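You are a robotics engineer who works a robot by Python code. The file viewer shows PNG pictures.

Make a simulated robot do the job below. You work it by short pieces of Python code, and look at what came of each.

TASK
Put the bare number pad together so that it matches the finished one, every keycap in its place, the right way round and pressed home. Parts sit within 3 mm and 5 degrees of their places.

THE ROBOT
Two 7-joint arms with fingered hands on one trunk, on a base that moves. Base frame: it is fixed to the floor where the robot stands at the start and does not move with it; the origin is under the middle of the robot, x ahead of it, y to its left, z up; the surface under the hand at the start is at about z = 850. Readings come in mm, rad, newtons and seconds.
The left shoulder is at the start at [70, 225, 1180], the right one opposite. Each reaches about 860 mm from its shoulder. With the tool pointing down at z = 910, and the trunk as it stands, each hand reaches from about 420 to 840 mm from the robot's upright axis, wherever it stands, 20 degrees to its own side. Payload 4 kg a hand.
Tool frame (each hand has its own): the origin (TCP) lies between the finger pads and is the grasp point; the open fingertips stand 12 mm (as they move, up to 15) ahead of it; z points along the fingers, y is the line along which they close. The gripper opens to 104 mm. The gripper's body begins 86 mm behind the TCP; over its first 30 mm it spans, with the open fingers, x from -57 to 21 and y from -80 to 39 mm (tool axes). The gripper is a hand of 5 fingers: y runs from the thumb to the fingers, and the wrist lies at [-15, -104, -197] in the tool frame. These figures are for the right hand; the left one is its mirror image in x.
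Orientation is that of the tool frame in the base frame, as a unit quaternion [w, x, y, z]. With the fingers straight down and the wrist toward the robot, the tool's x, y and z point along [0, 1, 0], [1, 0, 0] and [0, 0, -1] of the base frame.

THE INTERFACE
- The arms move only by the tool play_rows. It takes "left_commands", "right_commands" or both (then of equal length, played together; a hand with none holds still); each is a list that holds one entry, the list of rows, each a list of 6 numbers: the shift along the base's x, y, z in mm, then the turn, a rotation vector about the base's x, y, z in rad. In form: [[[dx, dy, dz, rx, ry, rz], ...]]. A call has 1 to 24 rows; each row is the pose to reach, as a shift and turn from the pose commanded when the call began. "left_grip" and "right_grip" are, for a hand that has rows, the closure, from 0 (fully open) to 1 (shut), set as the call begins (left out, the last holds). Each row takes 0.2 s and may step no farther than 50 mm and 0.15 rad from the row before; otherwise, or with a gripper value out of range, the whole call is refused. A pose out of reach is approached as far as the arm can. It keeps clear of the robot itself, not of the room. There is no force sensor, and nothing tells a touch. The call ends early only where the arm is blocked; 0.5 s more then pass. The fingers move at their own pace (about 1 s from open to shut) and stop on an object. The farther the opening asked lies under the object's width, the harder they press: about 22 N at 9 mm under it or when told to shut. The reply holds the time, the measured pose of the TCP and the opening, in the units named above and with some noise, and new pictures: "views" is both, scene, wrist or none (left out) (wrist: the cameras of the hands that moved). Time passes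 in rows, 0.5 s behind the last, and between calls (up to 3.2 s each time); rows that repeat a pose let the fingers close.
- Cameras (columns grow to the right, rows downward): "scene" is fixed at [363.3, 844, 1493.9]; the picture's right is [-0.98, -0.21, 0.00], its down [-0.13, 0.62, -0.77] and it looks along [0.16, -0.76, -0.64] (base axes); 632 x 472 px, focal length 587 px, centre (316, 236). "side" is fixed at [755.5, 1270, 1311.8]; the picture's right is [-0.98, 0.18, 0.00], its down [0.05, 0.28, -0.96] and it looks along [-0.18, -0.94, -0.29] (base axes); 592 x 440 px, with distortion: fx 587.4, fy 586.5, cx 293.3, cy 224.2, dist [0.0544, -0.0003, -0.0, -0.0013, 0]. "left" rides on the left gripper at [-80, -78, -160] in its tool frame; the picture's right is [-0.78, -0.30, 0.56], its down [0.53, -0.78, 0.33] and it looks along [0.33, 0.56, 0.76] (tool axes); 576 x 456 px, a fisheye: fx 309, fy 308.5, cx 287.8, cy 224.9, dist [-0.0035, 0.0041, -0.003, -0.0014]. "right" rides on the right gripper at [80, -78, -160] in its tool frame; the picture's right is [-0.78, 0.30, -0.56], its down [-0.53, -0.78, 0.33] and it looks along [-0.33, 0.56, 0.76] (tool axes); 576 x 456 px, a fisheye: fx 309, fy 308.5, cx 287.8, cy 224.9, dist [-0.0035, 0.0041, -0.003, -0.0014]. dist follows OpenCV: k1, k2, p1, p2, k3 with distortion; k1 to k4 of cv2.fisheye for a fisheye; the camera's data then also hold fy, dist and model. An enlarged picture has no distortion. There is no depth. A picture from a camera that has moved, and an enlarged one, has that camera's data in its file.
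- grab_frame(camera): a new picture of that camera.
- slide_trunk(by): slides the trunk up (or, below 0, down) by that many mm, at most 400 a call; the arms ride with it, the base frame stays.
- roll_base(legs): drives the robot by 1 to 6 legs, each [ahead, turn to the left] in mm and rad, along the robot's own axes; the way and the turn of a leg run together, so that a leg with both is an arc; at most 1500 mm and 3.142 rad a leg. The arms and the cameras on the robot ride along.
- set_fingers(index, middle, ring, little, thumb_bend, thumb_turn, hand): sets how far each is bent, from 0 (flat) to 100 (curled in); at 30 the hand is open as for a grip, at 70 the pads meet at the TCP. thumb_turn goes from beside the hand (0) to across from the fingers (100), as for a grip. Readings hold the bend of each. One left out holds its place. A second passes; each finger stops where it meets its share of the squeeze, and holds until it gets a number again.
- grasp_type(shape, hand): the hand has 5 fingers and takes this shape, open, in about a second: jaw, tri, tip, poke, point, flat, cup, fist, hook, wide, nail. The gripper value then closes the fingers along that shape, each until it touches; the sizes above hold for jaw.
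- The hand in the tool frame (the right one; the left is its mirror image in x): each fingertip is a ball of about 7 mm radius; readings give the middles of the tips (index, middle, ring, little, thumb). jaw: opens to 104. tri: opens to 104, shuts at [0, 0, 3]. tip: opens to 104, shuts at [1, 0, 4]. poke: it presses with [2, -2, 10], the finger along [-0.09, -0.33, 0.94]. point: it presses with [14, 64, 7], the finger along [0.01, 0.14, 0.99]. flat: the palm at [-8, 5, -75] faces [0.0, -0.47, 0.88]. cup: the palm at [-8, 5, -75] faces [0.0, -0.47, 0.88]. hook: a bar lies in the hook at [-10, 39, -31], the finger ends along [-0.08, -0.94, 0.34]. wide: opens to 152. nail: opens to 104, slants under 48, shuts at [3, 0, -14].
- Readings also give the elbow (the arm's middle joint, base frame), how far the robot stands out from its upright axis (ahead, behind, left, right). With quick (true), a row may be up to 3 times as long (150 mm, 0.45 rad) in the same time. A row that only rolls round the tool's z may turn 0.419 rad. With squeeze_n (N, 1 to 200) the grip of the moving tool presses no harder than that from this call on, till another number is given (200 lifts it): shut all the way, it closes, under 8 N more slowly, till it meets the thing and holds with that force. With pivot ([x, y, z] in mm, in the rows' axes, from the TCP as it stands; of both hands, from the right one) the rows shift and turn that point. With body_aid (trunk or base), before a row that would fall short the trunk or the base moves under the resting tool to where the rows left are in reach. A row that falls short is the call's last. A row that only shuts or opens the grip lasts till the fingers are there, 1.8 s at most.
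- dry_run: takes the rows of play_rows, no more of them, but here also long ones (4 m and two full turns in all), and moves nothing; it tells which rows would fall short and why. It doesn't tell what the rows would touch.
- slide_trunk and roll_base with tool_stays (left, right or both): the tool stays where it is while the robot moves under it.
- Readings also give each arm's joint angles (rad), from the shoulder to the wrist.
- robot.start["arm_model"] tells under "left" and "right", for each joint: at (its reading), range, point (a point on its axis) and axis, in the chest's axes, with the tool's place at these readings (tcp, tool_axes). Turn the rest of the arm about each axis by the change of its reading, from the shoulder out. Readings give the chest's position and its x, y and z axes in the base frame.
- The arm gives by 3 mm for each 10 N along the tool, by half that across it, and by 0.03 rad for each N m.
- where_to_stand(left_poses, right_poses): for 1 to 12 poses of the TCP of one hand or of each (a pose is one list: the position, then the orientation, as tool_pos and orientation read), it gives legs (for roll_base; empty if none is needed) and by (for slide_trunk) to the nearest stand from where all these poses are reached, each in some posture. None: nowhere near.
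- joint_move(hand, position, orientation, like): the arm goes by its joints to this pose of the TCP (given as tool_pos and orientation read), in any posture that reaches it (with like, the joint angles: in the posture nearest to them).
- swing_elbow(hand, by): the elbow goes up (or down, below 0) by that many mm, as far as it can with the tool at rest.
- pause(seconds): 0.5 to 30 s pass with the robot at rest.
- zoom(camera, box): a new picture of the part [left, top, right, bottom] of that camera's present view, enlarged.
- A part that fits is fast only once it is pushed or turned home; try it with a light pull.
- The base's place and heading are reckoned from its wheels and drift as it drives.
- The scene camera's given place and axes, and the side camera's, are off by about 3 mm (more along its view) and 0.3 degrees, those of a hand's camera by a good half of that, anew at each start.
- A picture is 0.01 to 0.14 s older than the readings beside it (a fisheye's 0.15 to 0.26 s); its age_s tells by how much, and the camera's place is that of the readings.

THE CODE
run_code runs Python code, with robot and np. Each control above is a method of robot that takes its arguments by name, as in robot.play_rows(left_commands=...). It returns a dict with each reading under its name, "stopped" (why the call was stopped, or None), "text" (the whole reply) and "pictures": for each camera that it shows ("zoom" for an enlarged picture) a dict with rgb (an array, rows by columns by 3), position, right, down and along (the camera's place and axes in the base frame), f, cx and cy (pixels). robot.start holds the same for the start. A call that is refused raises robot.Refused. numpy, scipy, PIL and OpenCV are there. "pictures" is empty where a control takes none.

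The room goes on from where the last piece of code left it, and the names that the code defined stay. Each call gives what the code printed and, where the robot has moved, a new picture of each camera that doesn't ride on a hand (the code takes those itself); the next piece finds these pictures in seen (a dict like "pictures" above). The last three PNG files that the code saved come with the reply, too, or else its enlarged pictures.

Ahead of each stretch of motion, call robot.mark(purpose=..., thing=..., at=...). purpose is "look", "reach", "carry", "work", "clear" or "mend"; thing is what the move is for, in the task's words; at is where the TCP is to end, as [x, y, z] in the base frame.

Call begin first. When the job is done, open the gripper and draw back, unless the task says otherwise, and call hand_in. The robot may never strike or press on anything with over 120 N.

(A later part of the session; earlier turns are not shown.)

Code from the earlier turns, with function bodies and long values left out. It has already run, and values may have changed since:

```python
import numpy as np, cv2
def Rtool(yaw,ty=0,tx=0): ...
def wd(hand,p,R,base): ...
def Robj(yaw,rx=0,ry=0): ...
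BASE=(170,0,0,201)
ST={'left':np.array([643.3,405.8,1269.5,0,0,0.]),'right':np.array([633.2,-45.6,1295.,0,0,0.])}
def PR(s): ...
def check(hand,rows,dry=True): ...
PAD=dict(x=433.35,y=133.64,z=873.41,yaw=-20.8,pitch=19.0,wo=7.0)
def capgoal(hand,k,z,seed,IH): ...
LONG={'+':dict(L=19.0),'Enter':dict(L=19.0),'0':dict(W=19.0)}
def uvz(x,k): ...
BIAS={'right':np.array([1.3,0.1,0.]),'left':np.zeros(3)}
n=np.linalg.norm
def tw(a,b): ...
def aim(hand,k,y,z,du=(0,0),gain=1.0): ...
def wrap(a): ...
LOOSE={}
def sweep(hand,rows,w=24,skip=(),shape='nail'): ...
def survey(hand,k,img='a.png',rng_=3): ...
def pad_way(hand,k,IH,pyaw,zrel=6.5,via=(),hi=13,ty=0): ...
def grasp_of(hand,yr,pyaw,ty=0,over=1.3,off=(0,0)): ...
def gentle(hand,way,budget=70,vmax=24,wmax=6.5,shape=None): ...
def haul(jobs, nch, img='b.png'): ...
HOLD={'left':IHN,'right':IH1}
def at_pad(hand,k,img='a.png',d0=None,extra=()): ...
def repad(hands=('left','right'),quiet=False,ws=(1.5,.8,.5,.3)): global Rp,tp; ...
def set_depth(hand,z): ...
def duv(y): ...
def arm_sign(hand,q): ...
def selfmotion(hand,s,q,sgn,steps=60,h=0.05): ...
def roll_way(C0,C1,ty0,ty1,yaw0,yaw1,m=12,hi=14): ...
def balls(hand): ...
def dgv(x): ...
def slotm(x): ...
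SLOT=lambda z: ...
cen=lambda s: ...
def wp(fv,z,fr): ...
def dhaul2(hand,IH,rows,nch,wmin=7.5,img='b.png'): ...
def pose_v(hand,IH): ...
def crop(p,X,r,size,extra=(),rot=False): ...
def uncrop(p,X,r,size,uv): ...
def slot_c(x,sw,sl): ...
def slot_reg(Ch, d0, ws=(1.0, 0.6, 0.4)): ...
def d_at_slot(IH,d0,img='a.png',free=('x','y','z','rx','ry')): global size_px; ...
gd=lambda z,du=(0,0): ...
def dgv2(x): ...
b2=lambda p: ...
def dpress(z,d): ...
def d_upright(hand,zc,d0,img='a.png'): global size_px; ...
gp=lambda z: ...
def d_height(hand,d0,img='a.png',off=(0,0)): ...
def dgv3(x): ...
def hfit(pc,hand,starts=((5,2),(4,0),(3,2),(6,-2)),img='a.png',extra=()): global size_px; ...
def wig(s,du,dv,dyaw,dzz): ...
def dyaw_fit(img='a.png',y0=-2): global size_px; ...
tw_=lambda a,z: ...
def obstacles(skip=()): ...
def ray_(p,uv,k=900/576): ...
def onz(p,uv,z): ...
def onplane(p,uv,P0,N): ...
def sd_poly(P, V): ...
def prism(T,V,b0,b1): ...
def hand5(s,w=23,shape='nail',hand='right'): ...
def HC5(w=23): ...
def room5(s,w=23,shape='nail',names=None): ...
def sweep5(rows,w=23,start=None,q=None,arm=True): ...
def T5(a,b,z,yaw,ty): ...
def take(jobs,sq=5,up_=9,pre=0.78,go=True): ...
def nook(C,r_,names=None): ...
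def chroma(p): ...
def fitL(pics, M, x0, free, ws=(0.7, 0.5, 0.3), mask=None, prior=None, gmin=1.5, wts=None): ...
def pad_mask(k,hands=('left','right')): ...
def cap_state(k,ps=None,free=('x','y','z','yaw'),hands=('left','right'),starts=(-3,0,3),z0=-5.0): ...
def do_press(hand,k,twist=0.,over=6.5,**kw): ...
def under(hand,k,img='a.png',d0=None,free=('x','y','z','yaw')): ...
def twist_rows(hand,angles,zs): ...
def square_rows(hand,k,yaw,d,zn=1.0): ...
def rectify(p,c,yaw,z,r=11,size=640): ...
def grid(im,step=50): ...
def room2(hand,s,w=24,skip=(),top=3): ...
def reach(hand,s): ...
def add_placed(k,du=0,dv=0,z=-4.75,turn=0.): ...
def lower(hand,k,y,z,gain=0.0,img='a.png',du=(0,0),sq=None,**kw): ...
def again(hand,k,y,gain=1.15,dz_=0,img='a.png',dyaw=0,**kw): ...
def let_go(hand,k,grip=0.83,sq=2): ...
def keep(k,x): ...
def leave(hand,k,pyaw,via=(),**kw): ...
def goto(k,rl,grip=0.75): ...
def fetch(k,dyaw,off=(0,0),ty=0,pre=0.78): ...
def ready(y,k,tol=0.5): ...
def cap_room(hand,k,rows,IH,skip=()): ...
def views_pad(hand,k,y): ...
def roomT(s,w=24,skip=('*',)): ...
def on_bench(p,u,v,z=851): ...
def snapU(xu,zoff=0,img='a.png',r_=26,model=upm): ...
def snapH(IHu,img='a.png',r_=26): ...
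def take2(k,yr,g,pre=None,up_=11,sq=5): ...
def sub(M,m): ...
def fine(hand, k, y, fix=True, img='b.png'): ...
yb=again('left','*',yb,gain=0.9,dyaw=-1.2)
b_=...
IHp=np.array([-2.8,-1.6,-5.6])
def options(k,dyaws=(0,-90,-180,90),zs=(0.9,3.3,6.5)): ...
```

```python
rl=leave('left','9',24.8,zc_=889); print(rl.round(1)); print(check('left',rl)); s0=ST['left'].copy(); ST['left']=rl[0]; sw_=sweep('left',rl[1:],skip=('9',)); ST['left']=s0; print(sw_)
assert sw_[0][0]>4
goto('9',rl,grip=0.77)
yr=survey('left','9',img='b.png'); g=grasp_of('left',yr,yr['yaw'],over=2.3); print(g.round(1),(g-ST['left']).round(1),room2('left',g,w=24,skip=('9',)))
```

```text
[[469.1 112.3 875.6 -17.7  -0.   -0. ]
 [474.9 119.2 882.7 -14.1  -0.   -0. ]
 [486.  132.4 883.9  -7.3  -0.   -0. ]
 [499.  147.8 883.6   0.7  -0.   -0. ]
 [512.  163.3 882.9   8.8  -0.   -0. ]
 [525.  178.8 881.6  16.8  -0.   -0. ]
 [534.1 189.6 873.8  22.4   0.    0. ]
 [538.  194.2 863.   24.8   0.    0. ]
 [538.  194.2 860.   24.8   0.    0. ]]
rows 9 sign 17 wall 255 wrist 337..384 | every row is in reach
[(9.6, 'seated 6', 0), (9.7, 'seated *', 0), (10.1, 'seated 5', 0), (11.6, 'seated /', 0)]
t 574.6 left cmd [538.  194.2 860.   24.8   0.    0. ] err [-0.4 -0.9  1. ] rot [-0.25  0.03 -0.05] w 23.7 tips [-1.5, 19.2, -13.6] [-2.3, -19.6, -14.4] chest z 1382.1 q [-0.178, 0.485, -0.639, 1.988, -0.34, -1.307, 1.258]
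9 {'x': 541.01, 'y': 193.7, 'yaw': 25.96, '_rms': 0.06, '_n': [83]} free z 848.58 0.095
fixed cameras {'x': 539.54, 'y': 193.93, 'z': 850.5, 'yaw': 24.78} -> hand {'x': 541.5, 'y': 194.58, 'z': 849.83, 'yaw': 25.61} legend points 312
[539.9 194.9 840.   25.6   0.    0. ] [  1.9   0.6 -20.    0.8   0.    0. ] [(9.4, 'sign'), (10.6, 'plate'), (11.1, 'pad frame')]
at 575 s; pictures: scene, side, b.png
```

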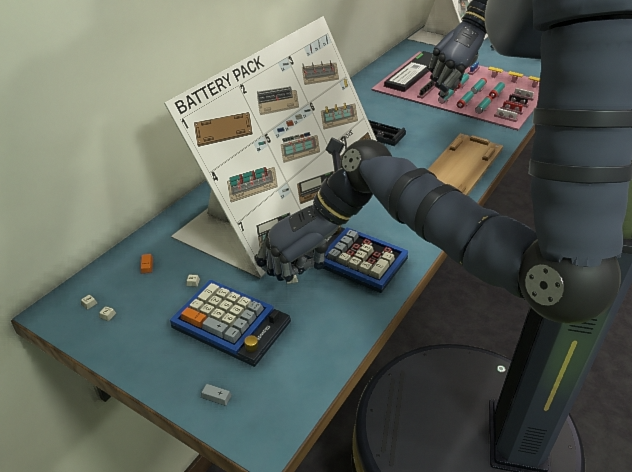

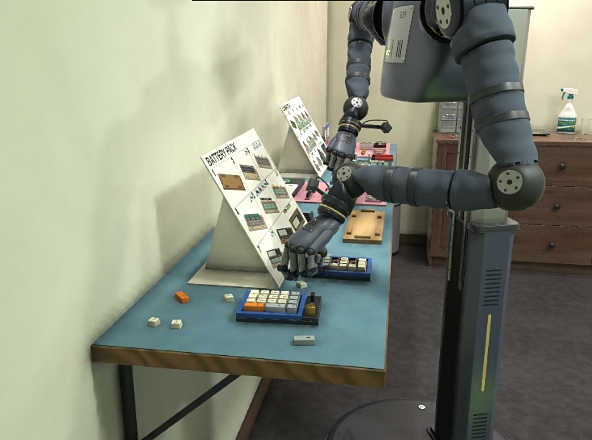

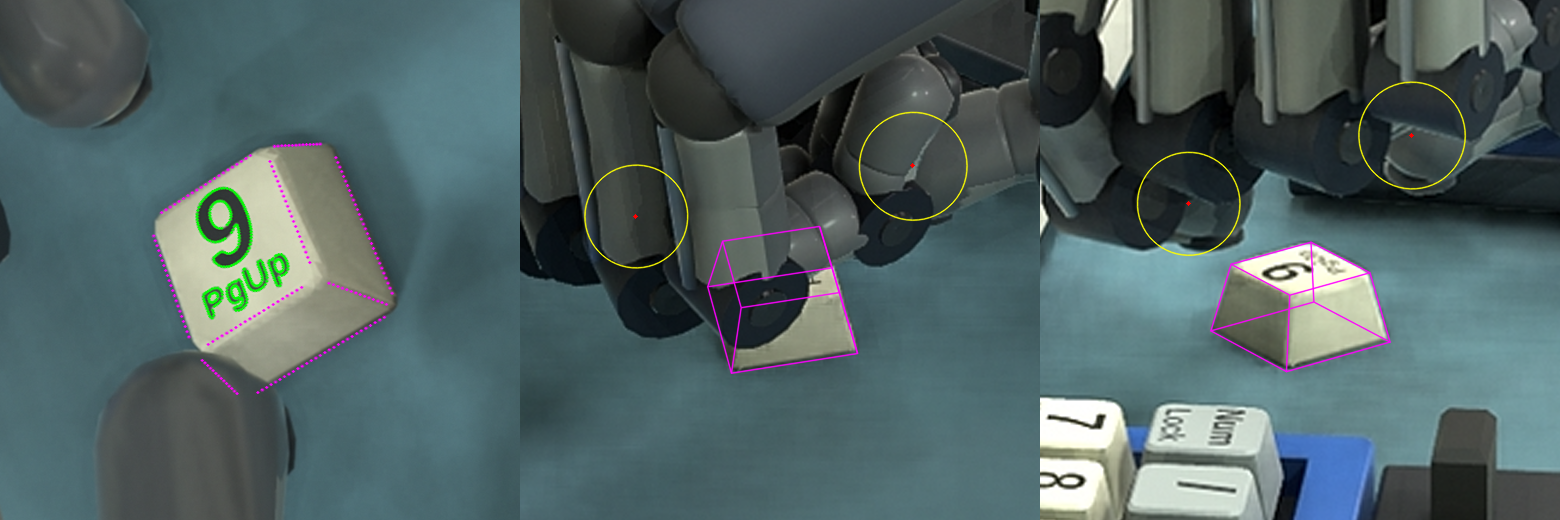

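```python
g[2]+=0.4; g=take2('9',yr,g)
w=pad_way('left','9',HOLD['left'],-20,via=[[512,170,878,12]],zrel=11,hi=17); print(np.array(w).round(1)); r,n_=gentle('left',w,budget=52)
print(check('left',r)); sw_=sweep('left',r,w=14,skip=('9',)); cr_=cap_room('left','9',r,HOLD['left']); print(sw_,cr_)
```

```text
t 575.5 left cmd [539.9 194.9 840.4  25.6   0.    0. ] err [0.2 0.3 2.9] rot [-0.22 -0.13  0.06] w 24.1 tips [-1.5, 19.2, -13.6] [-2.3, -19.6, -14.4] chest z 1382.2 q [-0.175, 0.464, -0.637, 1.916, -0.361, -1.26, 1.285]
t 576.6 left cmd [539.9 194.9 840.4  25.6   0.    0. ] err [0.2 0.1 2.5] rot [-0.22 -0.13  0.06] w 15.5 tips [-4.3, 14.3, -15.0] [-2.4, -14.8, -15.2] chest z 1382.1 q [-0.176, 0.464, -0.639, 1.916, -0.361, -1.26, 1.286]
gripped 40 {'x': 541.27, 'y': 194.78, 'z': 848.33, 'yaw': 26.23, 'rx': 0.81, 'ry': -0.19, '_rms': 0.02, '_n': [353]} [-2.62 -0.91 -5.9 ]
t 577.3 left cmd [539.9 194.9 851.4  25.6   0.    0. ] err [-1.1 -0.9  0.2] rot [-0.22 -0.13  0.06] w 13.5 tips [-3.0, 13.6, -14.0] [-2.7, -14.3, -15.0] chest z 1382.0 q [-0.173, 0.476, -0.646, 1.95, -0.353, -1.29, 1.283]
held 40 {'x': 541.03, 'y': 193.17, 'z': 860.55, 'yaw': 27.03, 'rx': -0.58, 'ry': -1.57, '_rms': 0.04, '_n': [330]} [-3.97 -1.83 -7.12] w 13.5
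[-3.13 -1.   -5.6 ]
[[534.4 189.9 867.4  24.    0.    0. ]
 [512.  170.  878.   12.    0.    0. ]
 [458.1 123.5 881.4 -18.2   0.    0. ]
 [452.  118.3 876.4 -21.6   0.    0. ]]
gentle: rows 10 in 1 calls; bias [-24.  57.   3.]
rows 10 sign 18 wall 255 wrist 332..382 | every row is in reach
[(5.0, 'seated *', 9), (5.0, 'seated 6', 9), (8.4, 'seated Num', 4), (8.6, 'seated 5', 9)] [(5.2, 'seated *', 9), (5.5, 'seated /', 9), (6.6, 'seated -', 9), (6.9, 'seated 6', 9)]
at 577 s; pictures: scene, side, a.png
```

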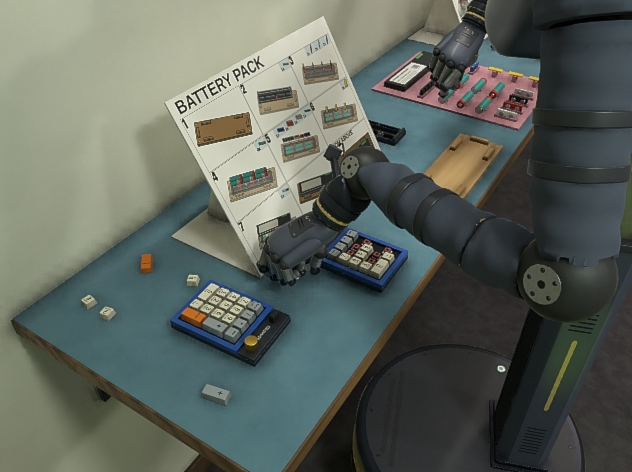

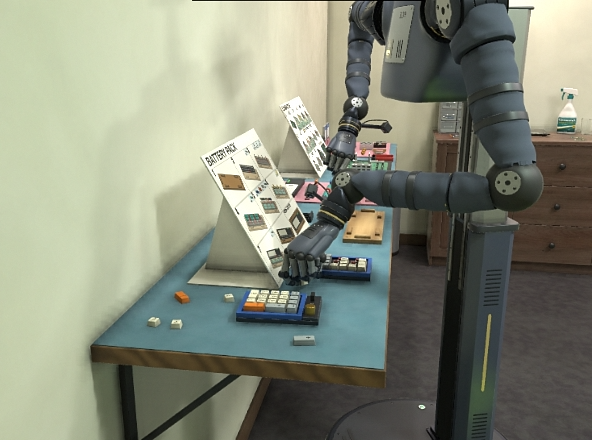

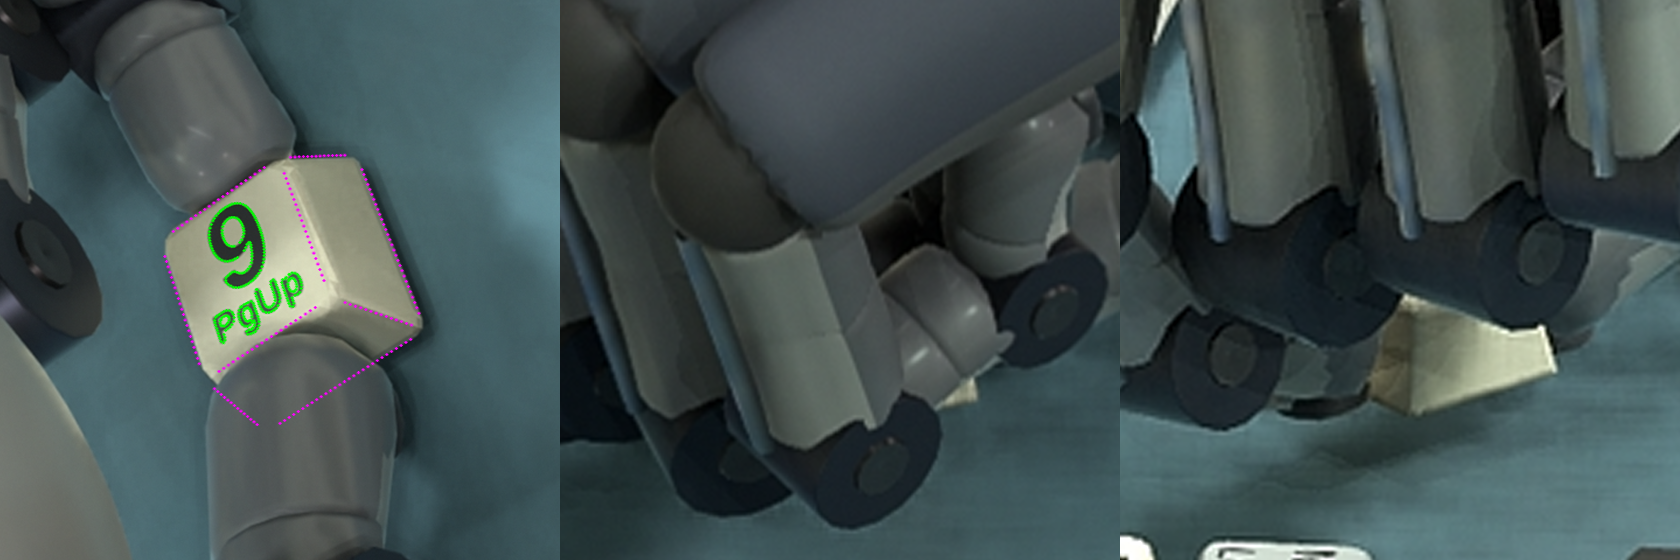

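```python
r,n_=gentle('left',w,budget=40,vmax=18,wmax=5.5); robot.mark(purpose='carry',thing='keycap 9',at=[float(v) for v in r[-1][:3]])
haul({'left':('9',HOLD['left'],r)},n_); repad(); yb=at_pad('left','9',d0=np.r_[BIAS['left'],0,0,0]); print('turn',round(yb['yaw']-PAD['yaw'],1)); yf=fine('left','9',yb)
g,J=aim('left','9',yf,6.4,gain=0); print((g-ST['left']).round(2),room2('left',g,w=19,skip=('9',),top=5))
```

```text
gentle: rows 11 in 1 calls; bias [-22.  51.   2.]
held 39 {'x': 449.68, 'y': 117.89, 'z': 885.69, 'yaw': -20.21, 'rx': -0.28, 'ry': -1.48, '_rms': 0.04, '_n': [321]} [-4.09 -1.97 -7.28] w 13.5
pad moved [0.   0.01 0.01] {'s': 112, 'f': 722, 'l': 856} 0.069
reg [-2.97 -0.45  0.    1.41 -0.65 -1.  ] {'s': 133, 'f': 439, 'l': 570} 0.107
hand   40 40 {'yaw': -21.08, 'rx': -0.05, 'ry': -1.26, '_rms': 0.05, '_n': [219]} [ 0.32 -0.94 10.6 ]
stereo [(19, -1.0, 0.1), (16, -0.9, 0.1)] [ 0.74 -1.28 11.35]
in hand [-3.53 -1.39 -6.35]
turn -0.9
outline level [ 0.74 -1.37 11.35] -0.1 0.041 | free [ 0.74 -1.42 11.35] 0.1 -0.4 0.1 0.044
legend shift [-0.27  0.   -0.  ]
[ 1.59  0.19 -4.95 -0.07  0.    0.  ] [(0.1, 'seated *'), (0.1, 'seated 6'), (3.7, 'seated 5'), (5.6, 'pad keys'), (6.0, 'seated /')]
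at 580 s; pictures: scene, side, a.png, b.png
```

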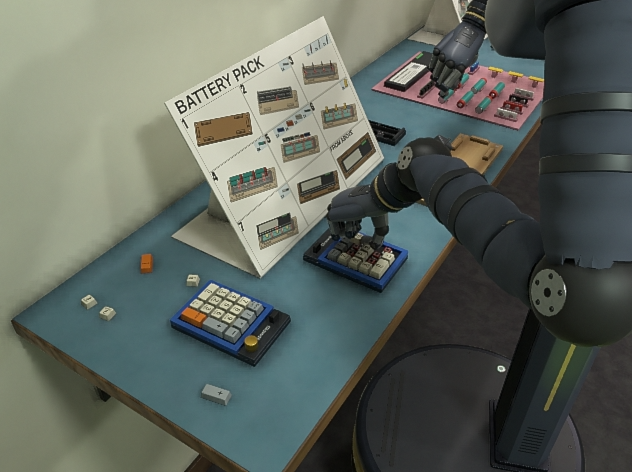

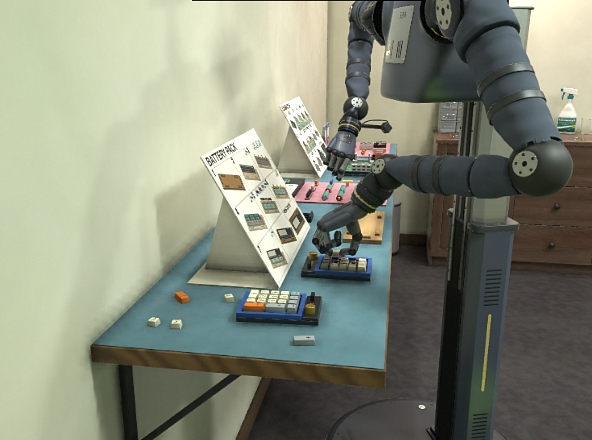

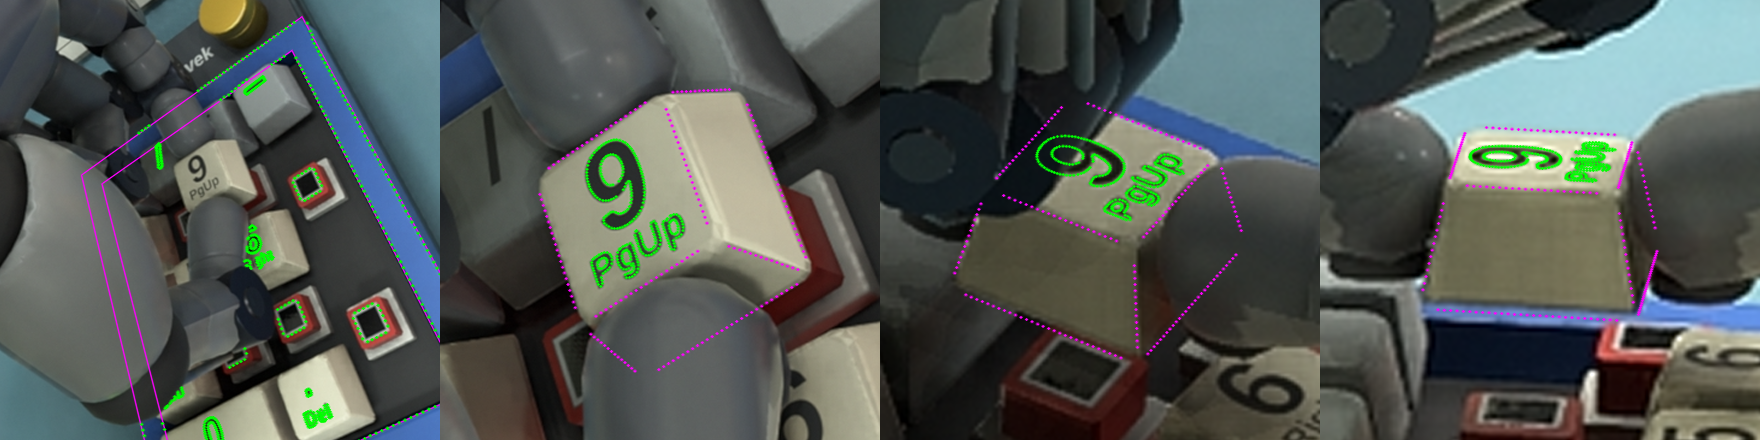

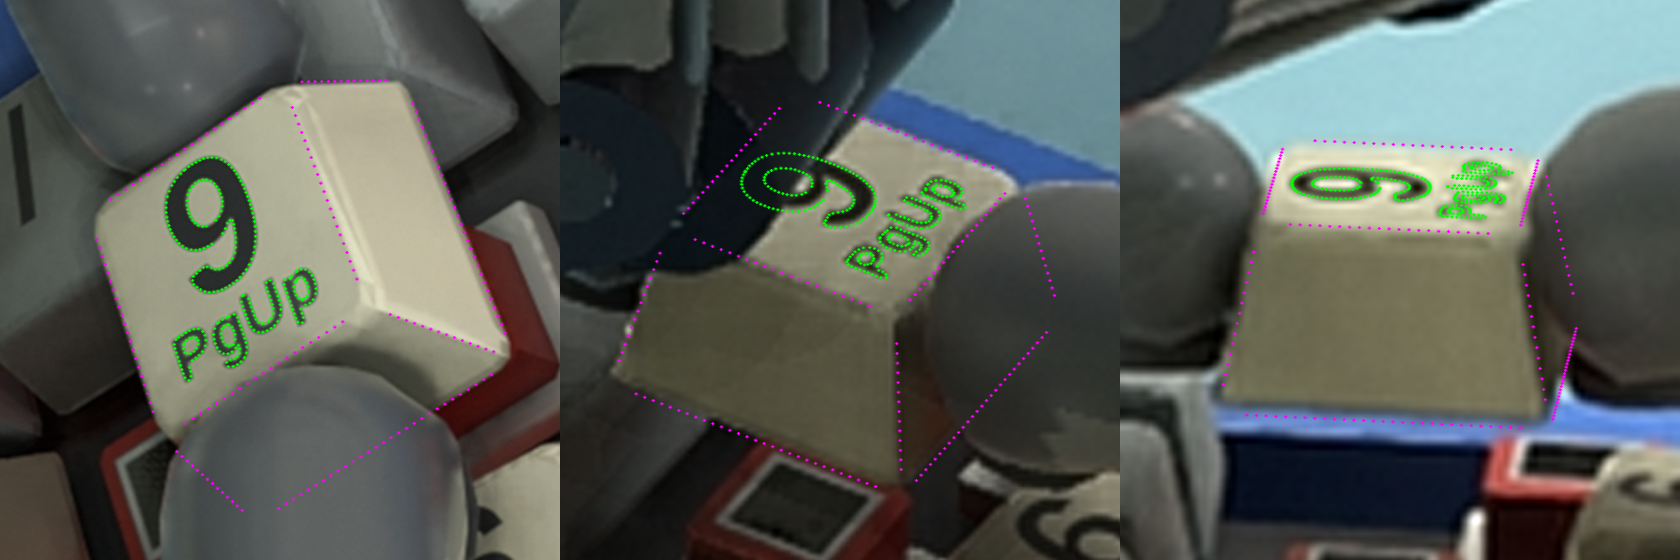

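```python
robot.mark(purpose='carry',thing='keycap 9',at=[float(v) for v in g[:3]])
yb=lower('left','9',dict(yf,yaw=yf['yaw']-2.0),6.4,sq=2); print(ready(yb,'9'))
```

```text
move [ 1.47  0.39 -4.95  1.93  0.    0.  ]
t 581.8 left cmd [453.5 118.7 871.5 -19.7   0.    0. ] err [-1.3  0.   0.1] rot [-0.   -0.    0.14] w 14.6 tips [-3.0, 13.6, -14.0] [-2.4, -16.8, -15.7] chest z 1381.0 q [-0.19, 0.717, -0.916, 2.154, -0.237, -0.991, 0.878]
reg [-2.02 -0.44  0.37  0.05  1.21 -2.86] {'s': 125, 'f': 436, 'l': 506} 0.104
hand   22 40 {'yaw': -23.02, 'rx': -1.58, 'ry': 0.13, '_rms': 0.02, '_n': [358]} [-1.21  0.58  6.77]
stereo [(19, -0.4, 0.1), (15, -0.3, 0.1)] [-1.03  0.5   7.06]
in hand [-2.94 -1.87 -6.63]
turn -2.9
False
at 582 s; pictures: scene, side, a.png
```

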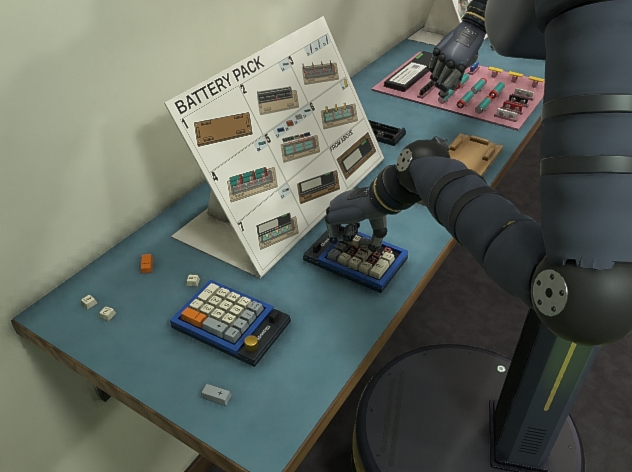

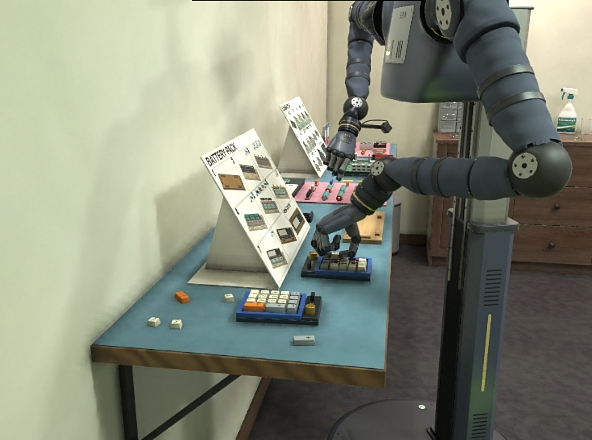

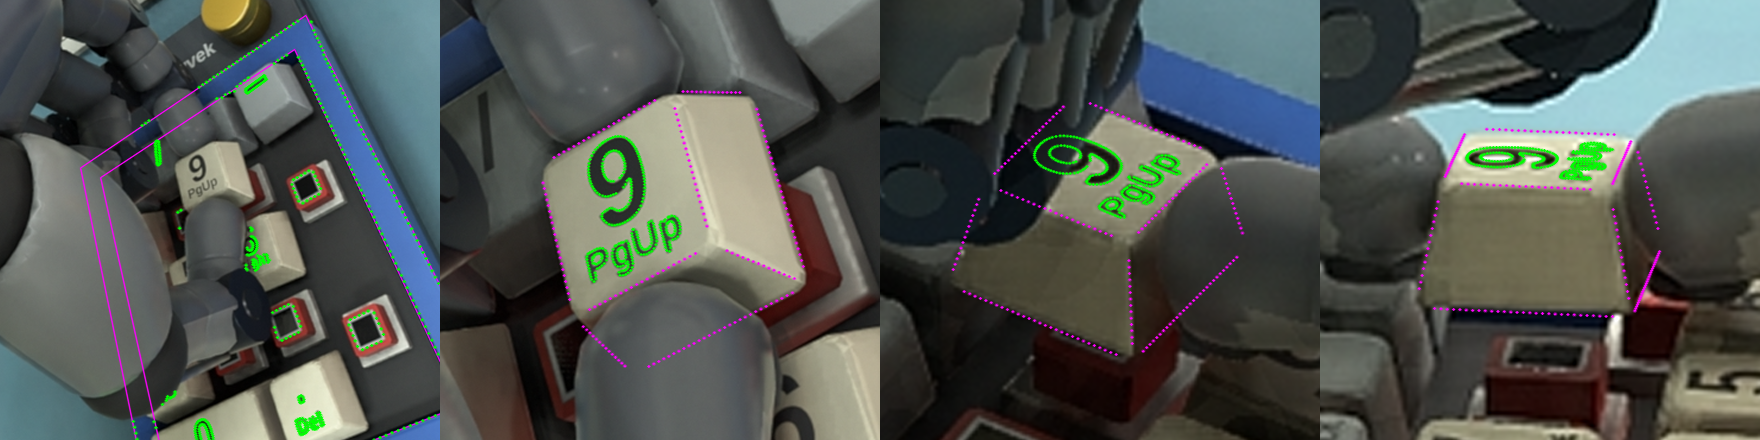

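```python
yb=again('left','9',yb,gain=0.85,dyaw=4.0,dz_=-0.4); print(ready(yb,'9'))
```

```text
t 583.0 left cmd [452.6 118.2 871.1 -15.7   0.    0. ] err [-1.3  0.   0.1] rot [-0.09 -0.07  0.4 ] w 14.5 tips [-3.0, 13.6, -14.0] [-3.4, -16.3, -15.2] chest z 1383.1 q [-0.208, 0.689, -0.913, 2.149, -0.291, -1.031, 0.944]
reg [-1.59  0.46 -0.32 -2.36  1.91  1.34] {'s': 120, 'f': 447, 'l': 402} 0.09
hand   27 40 {'yaw': -15.39, 'rx': -0.81, 'ry': -0.02, '_rms': 0.01, '_n': [293]} [-0.64 -0.12  5.96]
stereo [(19, -0.3, -0.0), (16, -0.2, -0.0)] [-0.51 -0.21  6.14]
in hand [-3.54 -2.24 -6.82]
turn 4.8
False
at 583 s; pictures: scene, side, a.png
```

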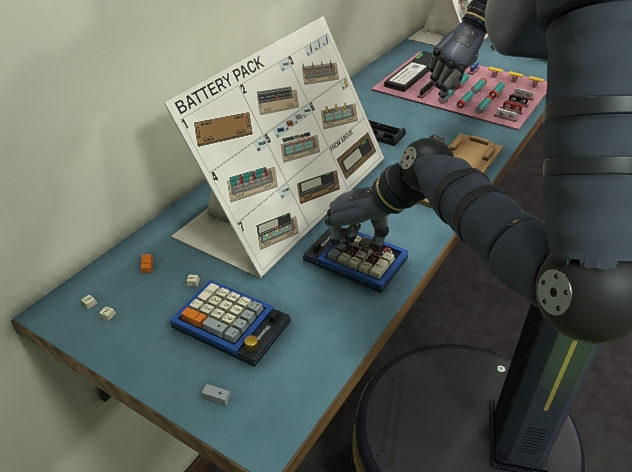

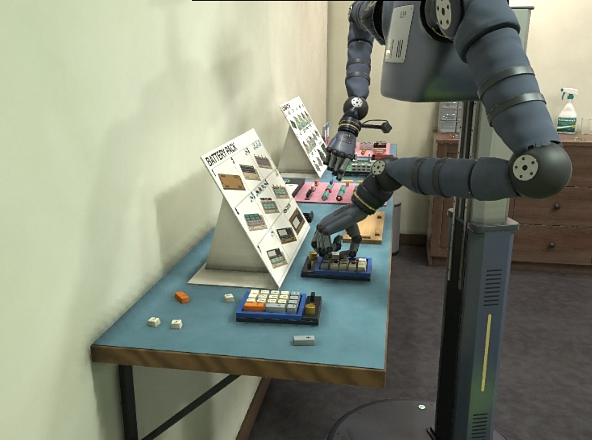

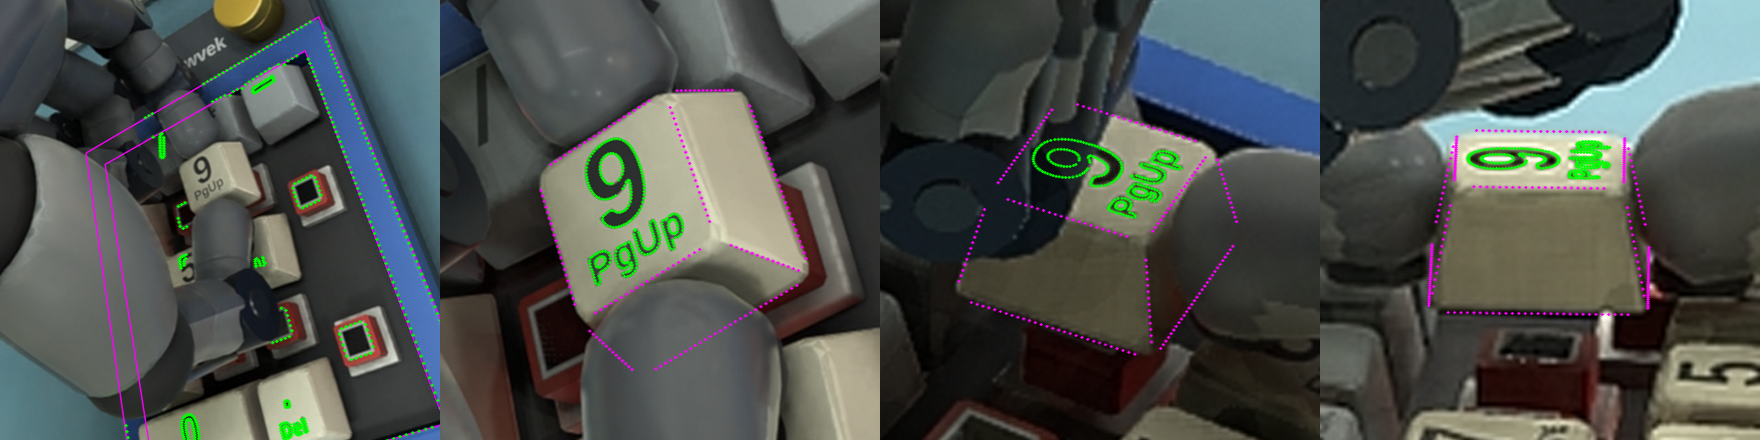

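```python
yb=again('left','9',yb,gain=0.9,dyaw=-3.0); t_=yb['yaw']-PAD['yaw']
if n(uvz(yb,'9')[:2])<0.55 and 0.3<t_<2.8: b_=let_go('left','9')
```

```text
t 583.9 left cmd [452.8 117.5 871.1 -18.7   0.    0. ] err [-1.3  0.5  0. ] rot [-0.16  0.03  0.28] w 13.6 tips [-3.0, 13.6, -14.0] [-3.4, -16.3, -15.2] chest z 1383.1 q [-0.188, 0.712, -0.925, 2.149, -0.258, -1.0, 0.909]
reg [-1.98  0.44 -0.17 -1.22  1.58  0.38] {'s': 127, 'f': 441, 'l': 395} 0.094
hand   38 40 {'yaw': -17.71, 'rx': 0.48, 'ry': 0.47, '_rms': 0.01, '_n': [252]} [ 0.32 -0.49  6.3 ]
stereo [(20, 0.7, 0.1), (16, 0.8, 0.1)] [ 0.01 -0.12  5.75]
in hand [-3.48 -2.05 -6.24]
turn 2.5
t 585.5 left cmd [452.8 117.5 871.1 -18.7   0.    0. ] err [-1.3  0.6  0. ] rot [-0.16  0.03  0.28] w 18.2 tips [-3.4, 16.2, -13.9] [-3.3, -17.0, -15.2] chest z 1383.1 q [-0.188, 0.712, -0.925, 2.149, -0.258, -1.0, 0.909]
reg [-1.89  0.67 -0.19 -1.18  1.72  1.03] {'s': 128, 'f': 452, 'l': 384} 0.096
legend [36. 29. 18.] [ 0.25 -0.   -5.1 ]
9 turn 0.2 [np.float64(0.2), np.float64(0.3), np.float64(0.3), np.float64(0.3), np.float64(0.4)] uvz [ 0.08  0.05 -5.12] tilt 0.2 0.3 [171, 118, 82] 0.057
at 586 s; pictures: scene, side, a.png
```

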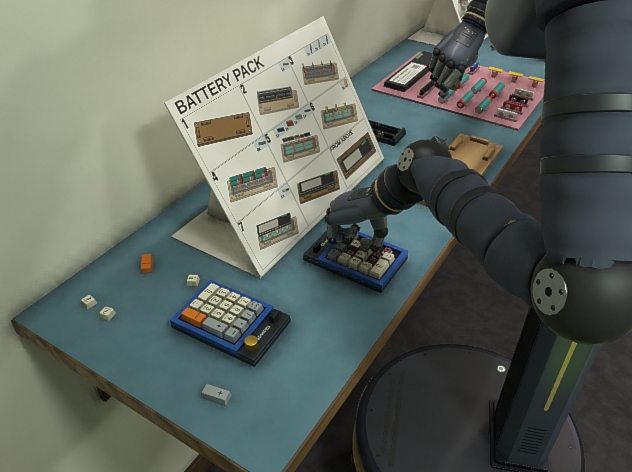

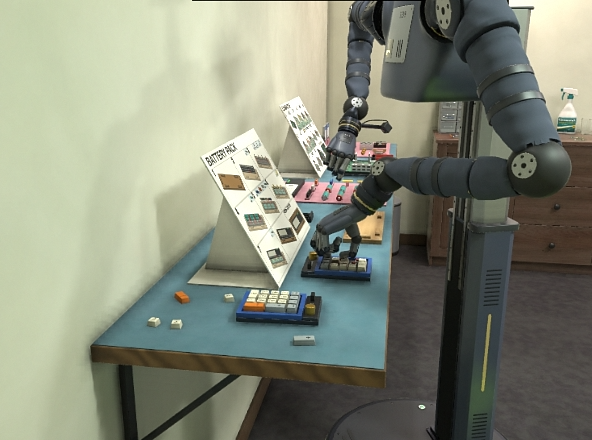

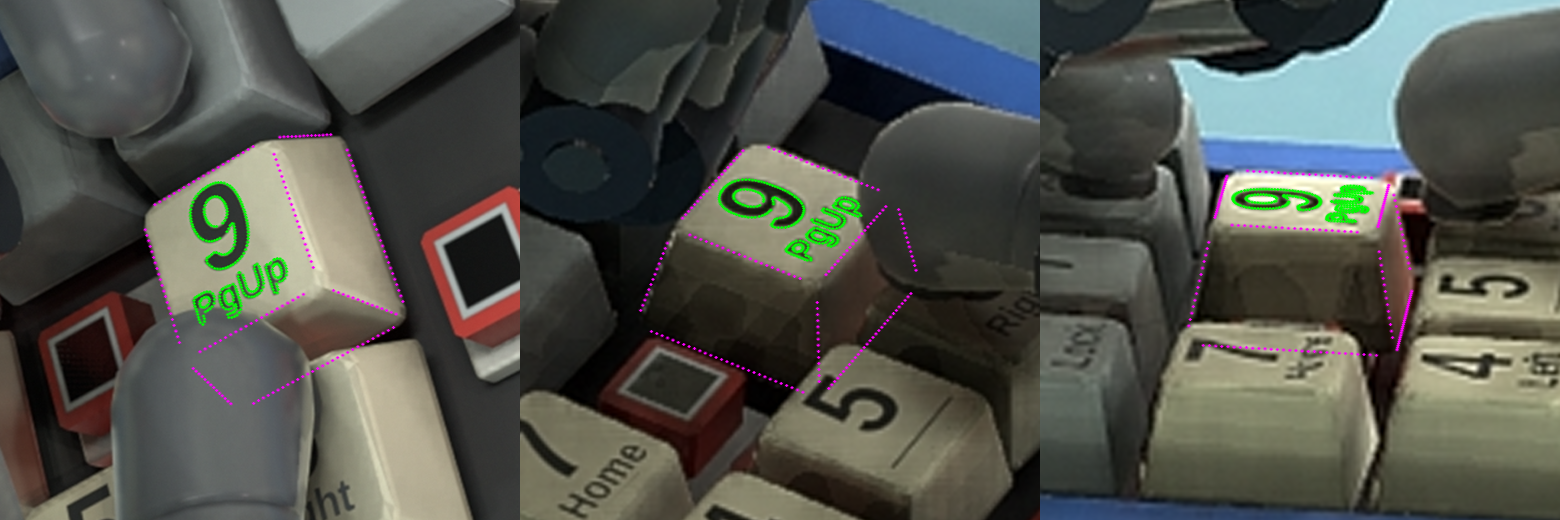

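```python
do_press('left','9'); keep('9',b_)
def plan_leave(k,py,via=(),show_=False,**kw):
    rl=leave('left',k,py,via=via,**kw); s0=ST['left'].copy(); ST['left']=rl[0]; sw_=sweep('left',rl[1:],skip=(k,)); ST['left']=s0
    if show_: print(rl.round(1))
    print(check('left',rl),sw_); return rl,sw_[0][0]
print(tw(471.5,404.7))
rl,m_=plan_leave('8',-83,via=[[510,215,890,-42],[570,262,890,-62],[645,262,888,-76]],zc_=889,show_=True)
```

```text
t 588.3 left cmd [451.4 117.2 864.8 -18.7   0.    0. ] err [-0.4 -2.4  4.8] rot [-0.28 -0.2   0.44] w 5.2 tips [-4.4, 7.7, -14.9] [-2.3, -8.4, -16.3] chest z 1383.3 q [-0.197, 0.707, -0.925, 2.14, -0.271, -0.988, 0.915]
[586.30018678 205.78248464]
[[451.4 117.2 875.8 -18.7   0.    0. ]
 [459.4 130.6 884.3 -21.9   0.    0. ]
 [475.4 160.  887.7 -28.4   0.    0. ]
 [494.3 193.4 889.5 -36.    0.    0. ]
 [514.5 220.1 890.  -43.7   0.    0. ]
 [535.2 243.8 890.  -51.3   0.    0. ]
 [558.8 260.1 890.  -59.    0.    0. ]
 [591.3 262.  889.8 -66.6   0.    0. ]
 [631.7 262.  888.6 -73.8   0.    0. ]
 [668.3 249.2 885.3 -79.6   0.    0. ]
 [687.1 233.1 874.2 -82.4   0.    0. ]
 [690.9 230.5 863.  -83.    0.    0. ]
 [690.9 230.5 860.  -83.    0.    0. ]]
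rows 13 sign 19 wall 102 wrist 328..568 | every row is in reach [(7.3, 'seated *', 0), (7.3, 'seated 6', 0), (8.5, 'seated 5', 0), (8.6, 'seated /', 0)]
at 588 s; pictures: scene, side
```

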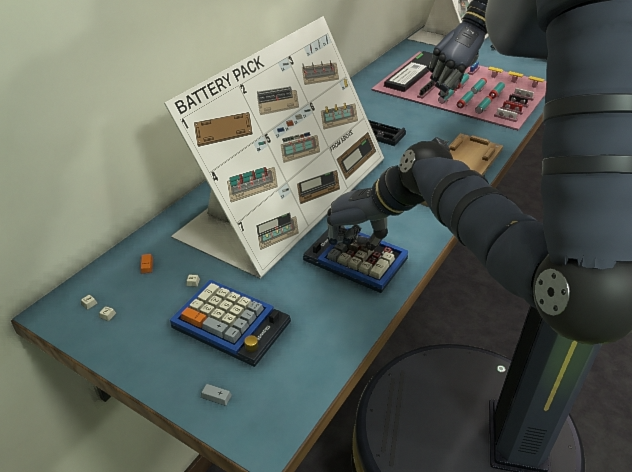

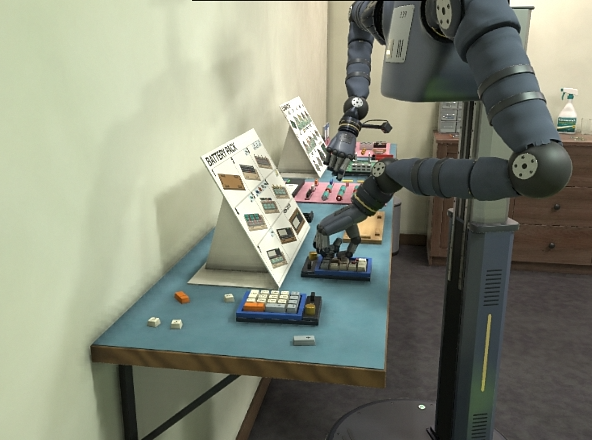

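```python
goto('8',rl,grip=0.77)
yr=survey('left','8',img='b.png'); py=ST['left'][3]+wrap(yr['yaw']-90-ST['left'][3]); g=grasp_of('left',yr,py,over=2.0); print(g.round(1),(g-ST['left']).round(1),room2('left',g,w=24,skip=('8',)))
```

```text
t 591.7 left cmd [690.9 230.5 860.  -83.    0.    0. ] err [-0.6 -0.8 -0.5] rot [-0.11 -0.01  0.11] w 25.3 tips [-1.5, 20.7, -12.4] [-3.2, -20.0, -15.1] chest z 1383.3 q [0.822, 0.707, -1.325, 1.082, 1.92, -0.88, -1.471]
8 {'x': 691.16, 'y': 235.74, 'yaw': 6.94, '_rms': 0.04, '_n': [72]} free z 849.68 0.042
fixed cameras {'x': 688.94, 'y': 233.63, 'z': 850.84, 'yaw': 7.14} -> hand {'x': 691.51, 'y': 235.41, 'z': 850.7, 'yaw': 6.96} legend points 221
[693.5 232.3 841.2 -83.    0.    0. ] [  2.6   1.8 -18.8  -0.    0.    0. ] [(14.3, 'fin frame'), (25.1, 'fin keys'), (26.3, 'Enter')]
at 592 s; pictures: scene, side, b.png
```

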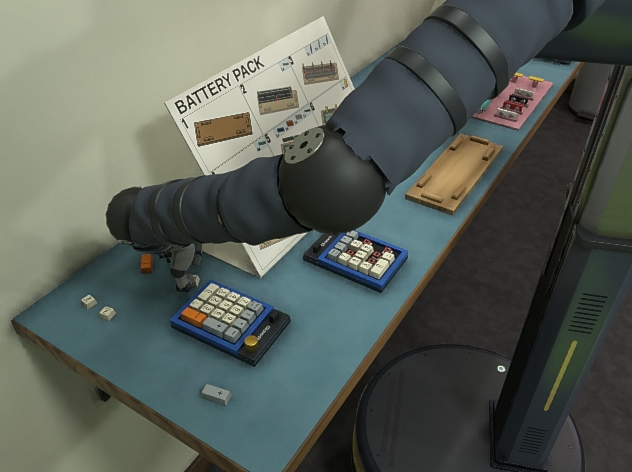

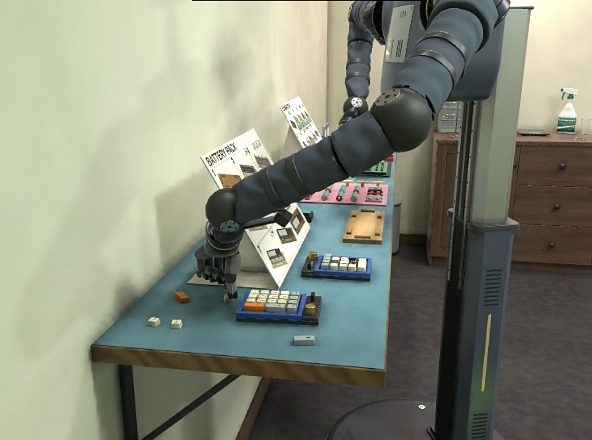

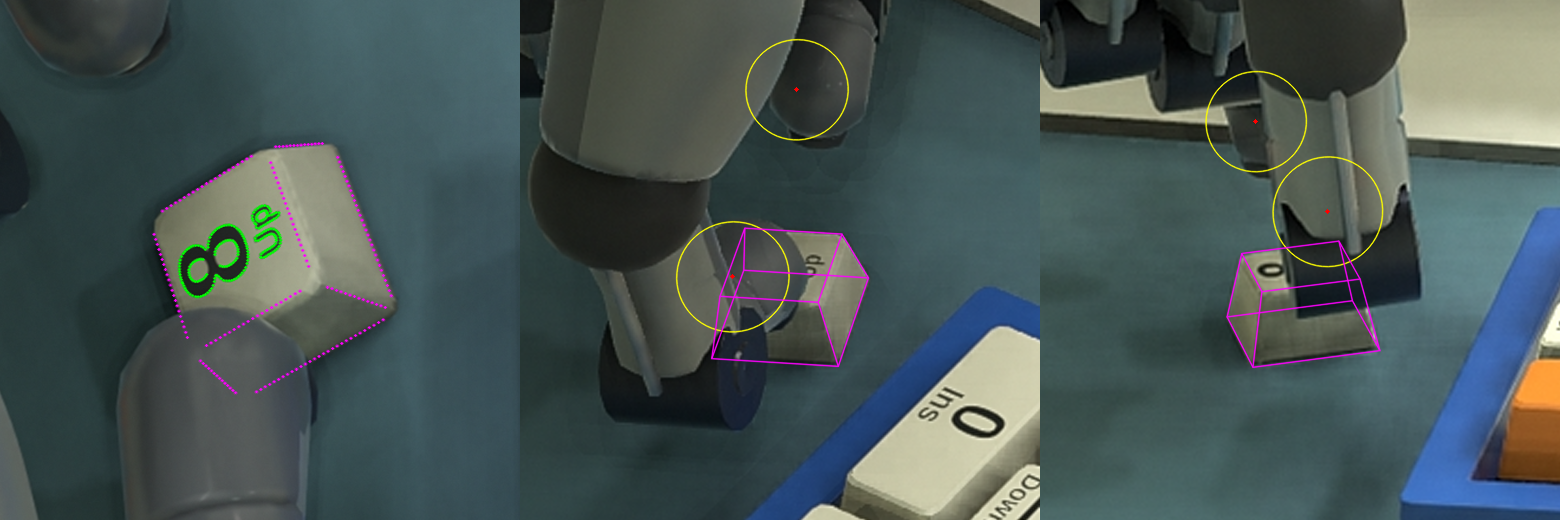

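```python
g=take2('8',yr,g)
def plan_carry(k,pl,via,zrel=11,hi=17,budget=55,z0=None,**kw):
    w=pad_way('left',k,HOLD['left'],pl,via=via,zrel=zrel,hi=hi)
    if z0: w[0][2]=z0
    r,n_=gentle('left',w,budget=budget,**kw); wd_=14+LONG.get(k,{}).get('L',0)*(abs(HOLD['left'][0][1,1])>.7)
    print(check('left',r)); print(sweep('left',r,w=wd_,skip=(k,)),cap_room('left',k,r,HOLD['left'])); return w,r,n_
w,r,n_=plan_carry('8',-110,[[655,258,879,-86],[560,262,881,-95],[495,210,881,-104]]); print(np.array(w).round(1))
```

```text
t 592.6 left cmd [693.5 232.3 841.2 -83.    0.    0. ] err [-0.2 -1.7  1. ] rot [-0.23 -0.01  0.15] w 25.9 tips [-2.5, 18.6, -13.3] [-3.2, -20.0, -15.1] chest z 1383.4 q [0.801, 0.661, -1.306, 0.993, 1.936, -0.888, -1.538]
t 592.9 left cmd [693.5 232.3 839.6 -83.    0.    0. ] err [-0.2 -1.8  2.4] rot [-0.23 -0.01  0.15] w 26.1 tips [-2.5, 18.6, -13.3] [-3.2, -20.0, -15.1] chest z 1383.3 q [0.799, 0.663, -1.304, 0.995, 1.937, -0.888, -1.539]
t 594.2 left cmd [693.5 232.3 839.6 -83.    0.    0. ] err [-0.1 -2.4  3.2] rot [-0.23 -0.01  0.15] w 14.6 tips [-2.6, 14.2, -14.3] [-3.3, -14.8, -15.4] chest z 1383.3 q [0.799, 0.66, -1.304, 0.991, 1.936, -0.888, -1.541]
gripped 39 {'x': 691.29, 'y': 236.68, 'z': 849.2, 'yaw': 8.21, 'rx': 0.79, 'ry': 1.64, '_rms': 0.03, '_n': [306]} [-2.96 -2.09 -7.61]
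t 595.1 left cmd [693.5 232.3 850.6 -83.    0.    0. ] err [-1.7  0.   0.5] rot [0.11 0.01 0.15] w 13.3 tips [-4.2, 12.9, -14.2] [-3.3, -14.8, -15.4] chest z 1383.3 q [0.806, 0.688, -1.307, 1.042, 1.92, -0.887, -1.501]
held 38 {'x': 691.21, 'y': 236.4, 'z': 858.86, 'yaw': 6.29, 'rx': -0.75, 'ry': 2.17, '_rms': 0.02, '_n': [308]} [-3.07 -1.81 -6.27] w 13.3
[-2.7  -1.45 -5.6 ]
gentle: rows 21 in 1 calls; bias [ 34. -15.  51.]
rows 21 sign 13 wall 104 wrist 406..568 | every row is in reach
[(5.0, 'seated 7', 20), (5.0, 'seated 9', 20), (7.0, 'fin keys', 3), (8.8, 'seated Num', 20)] [(5.2, 'seated /', 20), (5.4, 'seated 7', 20), (5.5, 'seated Num', 20), (6.3, 'fin keys', 2)]
[[ 685.8  237.4  867.6  -83.4    0.     0. ]
 [ 655.   258.   879.   -86.    -0.     0. ]
 [ 560.   262.   881.   -95.    -0.     0. ]
 [ 495.   210.   881.  -104.    -0.     0. ]
 [ 461.9  138.6  881.4 -109.    -0.     0. ]
 [ 458.5  131.3  876.4 -109.5   -0.     0. ]]
at 595 s; pictures: scene, side, a.png
```

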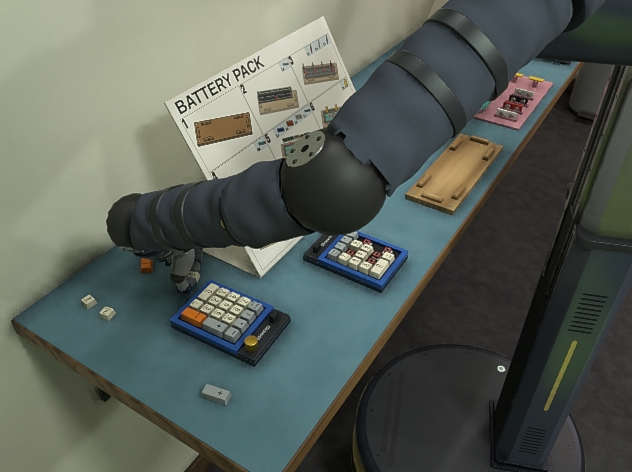

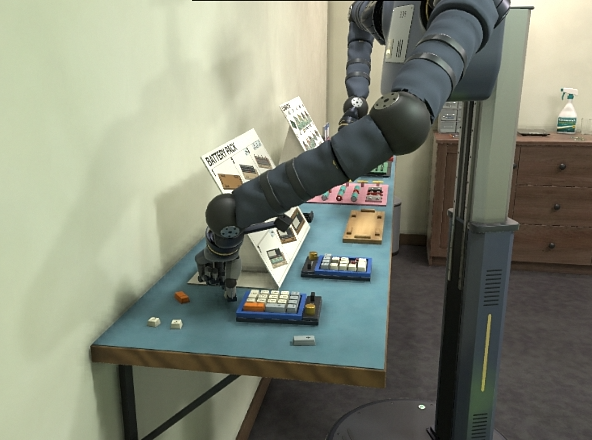

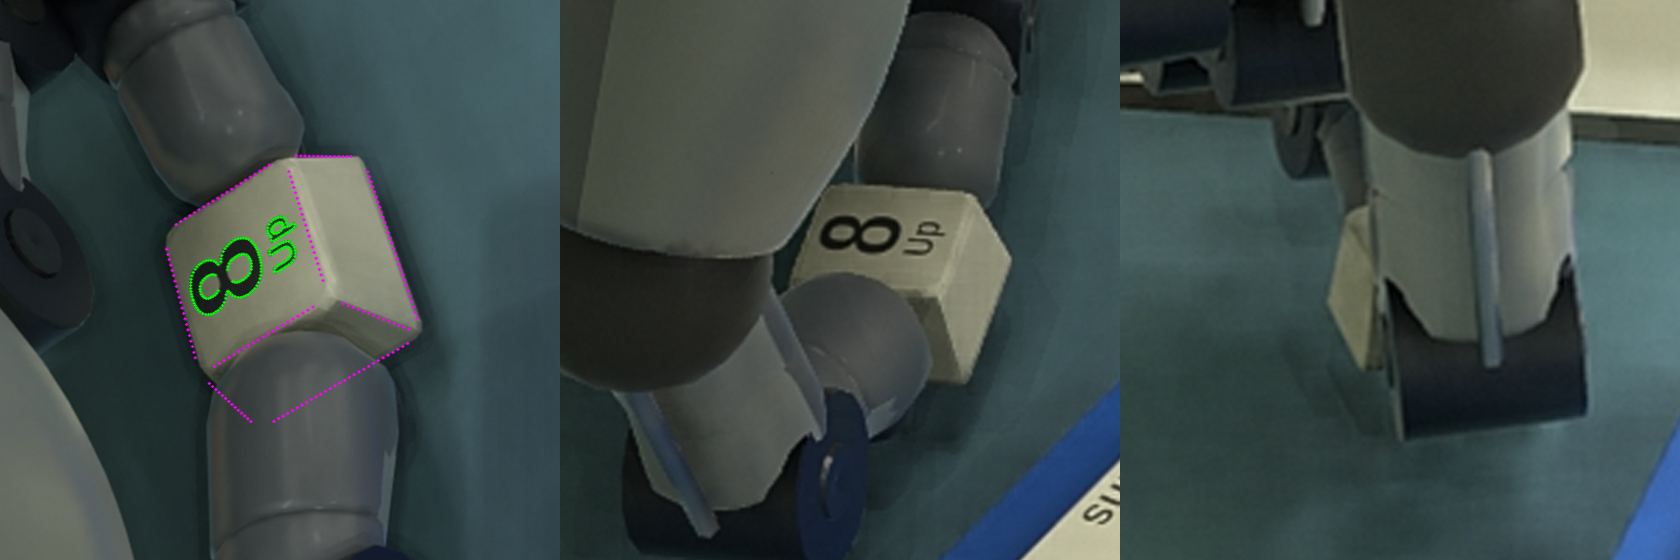

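```python
set_depth('left',-6.0)
w,r,n_=plan_carry('8',-110,[[657,262,881,-86],[560,268,882,-95],[492,212,882,-104]],budget=50)
robot.mark(purpose='carry',thing='keycap 8',at=[float(v) for v in r[-1][:3]])
haul({'left':('8',HOLD['left'],r)},n_); yb=at_pad('left','8',d0=np.r_[BIAS['left'],0,0,0]); print('turn',round(yb['yaw']-PAD['yaw'],1)); yf=fine('left','8',yb)
```

```text
gentle: rows 26 in 2 calls; bias [ 29. -14.  46.]
rows 26 sign 19 wall 104 wrist 406..569 | every row is in reach
[(4.6, 'seated 7', 25), (4.6, 'seated 9', 25), (8.4, 'seated Num', 25), (8.5, 'seated *', 25)] [(5.2, 'seated /', 25), (5.4, 'seated 7', 25), (5.5, 'seated Num', 25), (6.5, 'seated 9', 25)]
held 40 {'x': 542.18, 'y': 268.84, 'z': 890.03, 'yaw': -7.56, 'rx': -0.67, 'ry': 2.22, '_rms': 0.02, '_n': [301]} [-2.95 -1.73 -6.04] w 13.2
held 40 {'x': 457.54, 'y': 136.25, 'z': 883.75, 'yaw': -20.19, 'rx': -1.0, 'ry': 2.38, '_rms': 0.03, '_n': [307]} [-2.87 -1.65 -5.74] w 13.2
reg [-2.71 -0.43  0.33  5.05 -3.95 -3.48] {'s': 152, 'f': 376, 'l': 1807} 0.089
hand   40 40 {'yaw': -20.48, 'rx': -0.83, 'ry': 2.04, '_rms': 0.02, '_n': [299]} [ 0.15 -0.77 10.93]
stereo [(0, -1.1, 0.9), (3, 2.5, -0.9)] [ 0.15 -0.77 10.93]
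in hand [-3.01 -1.67 -6.  ]
turn -0.3
outline level [ 0.31 -0.76 10.92] -0.1 0.035 | free [ 0.21 -0.77 10.92] 0.2 -0.1 0.8 0.035
legend shift [0.2  0.19 0.  ]
at 602 s; pictures: scene, side, a.png, b.png
```

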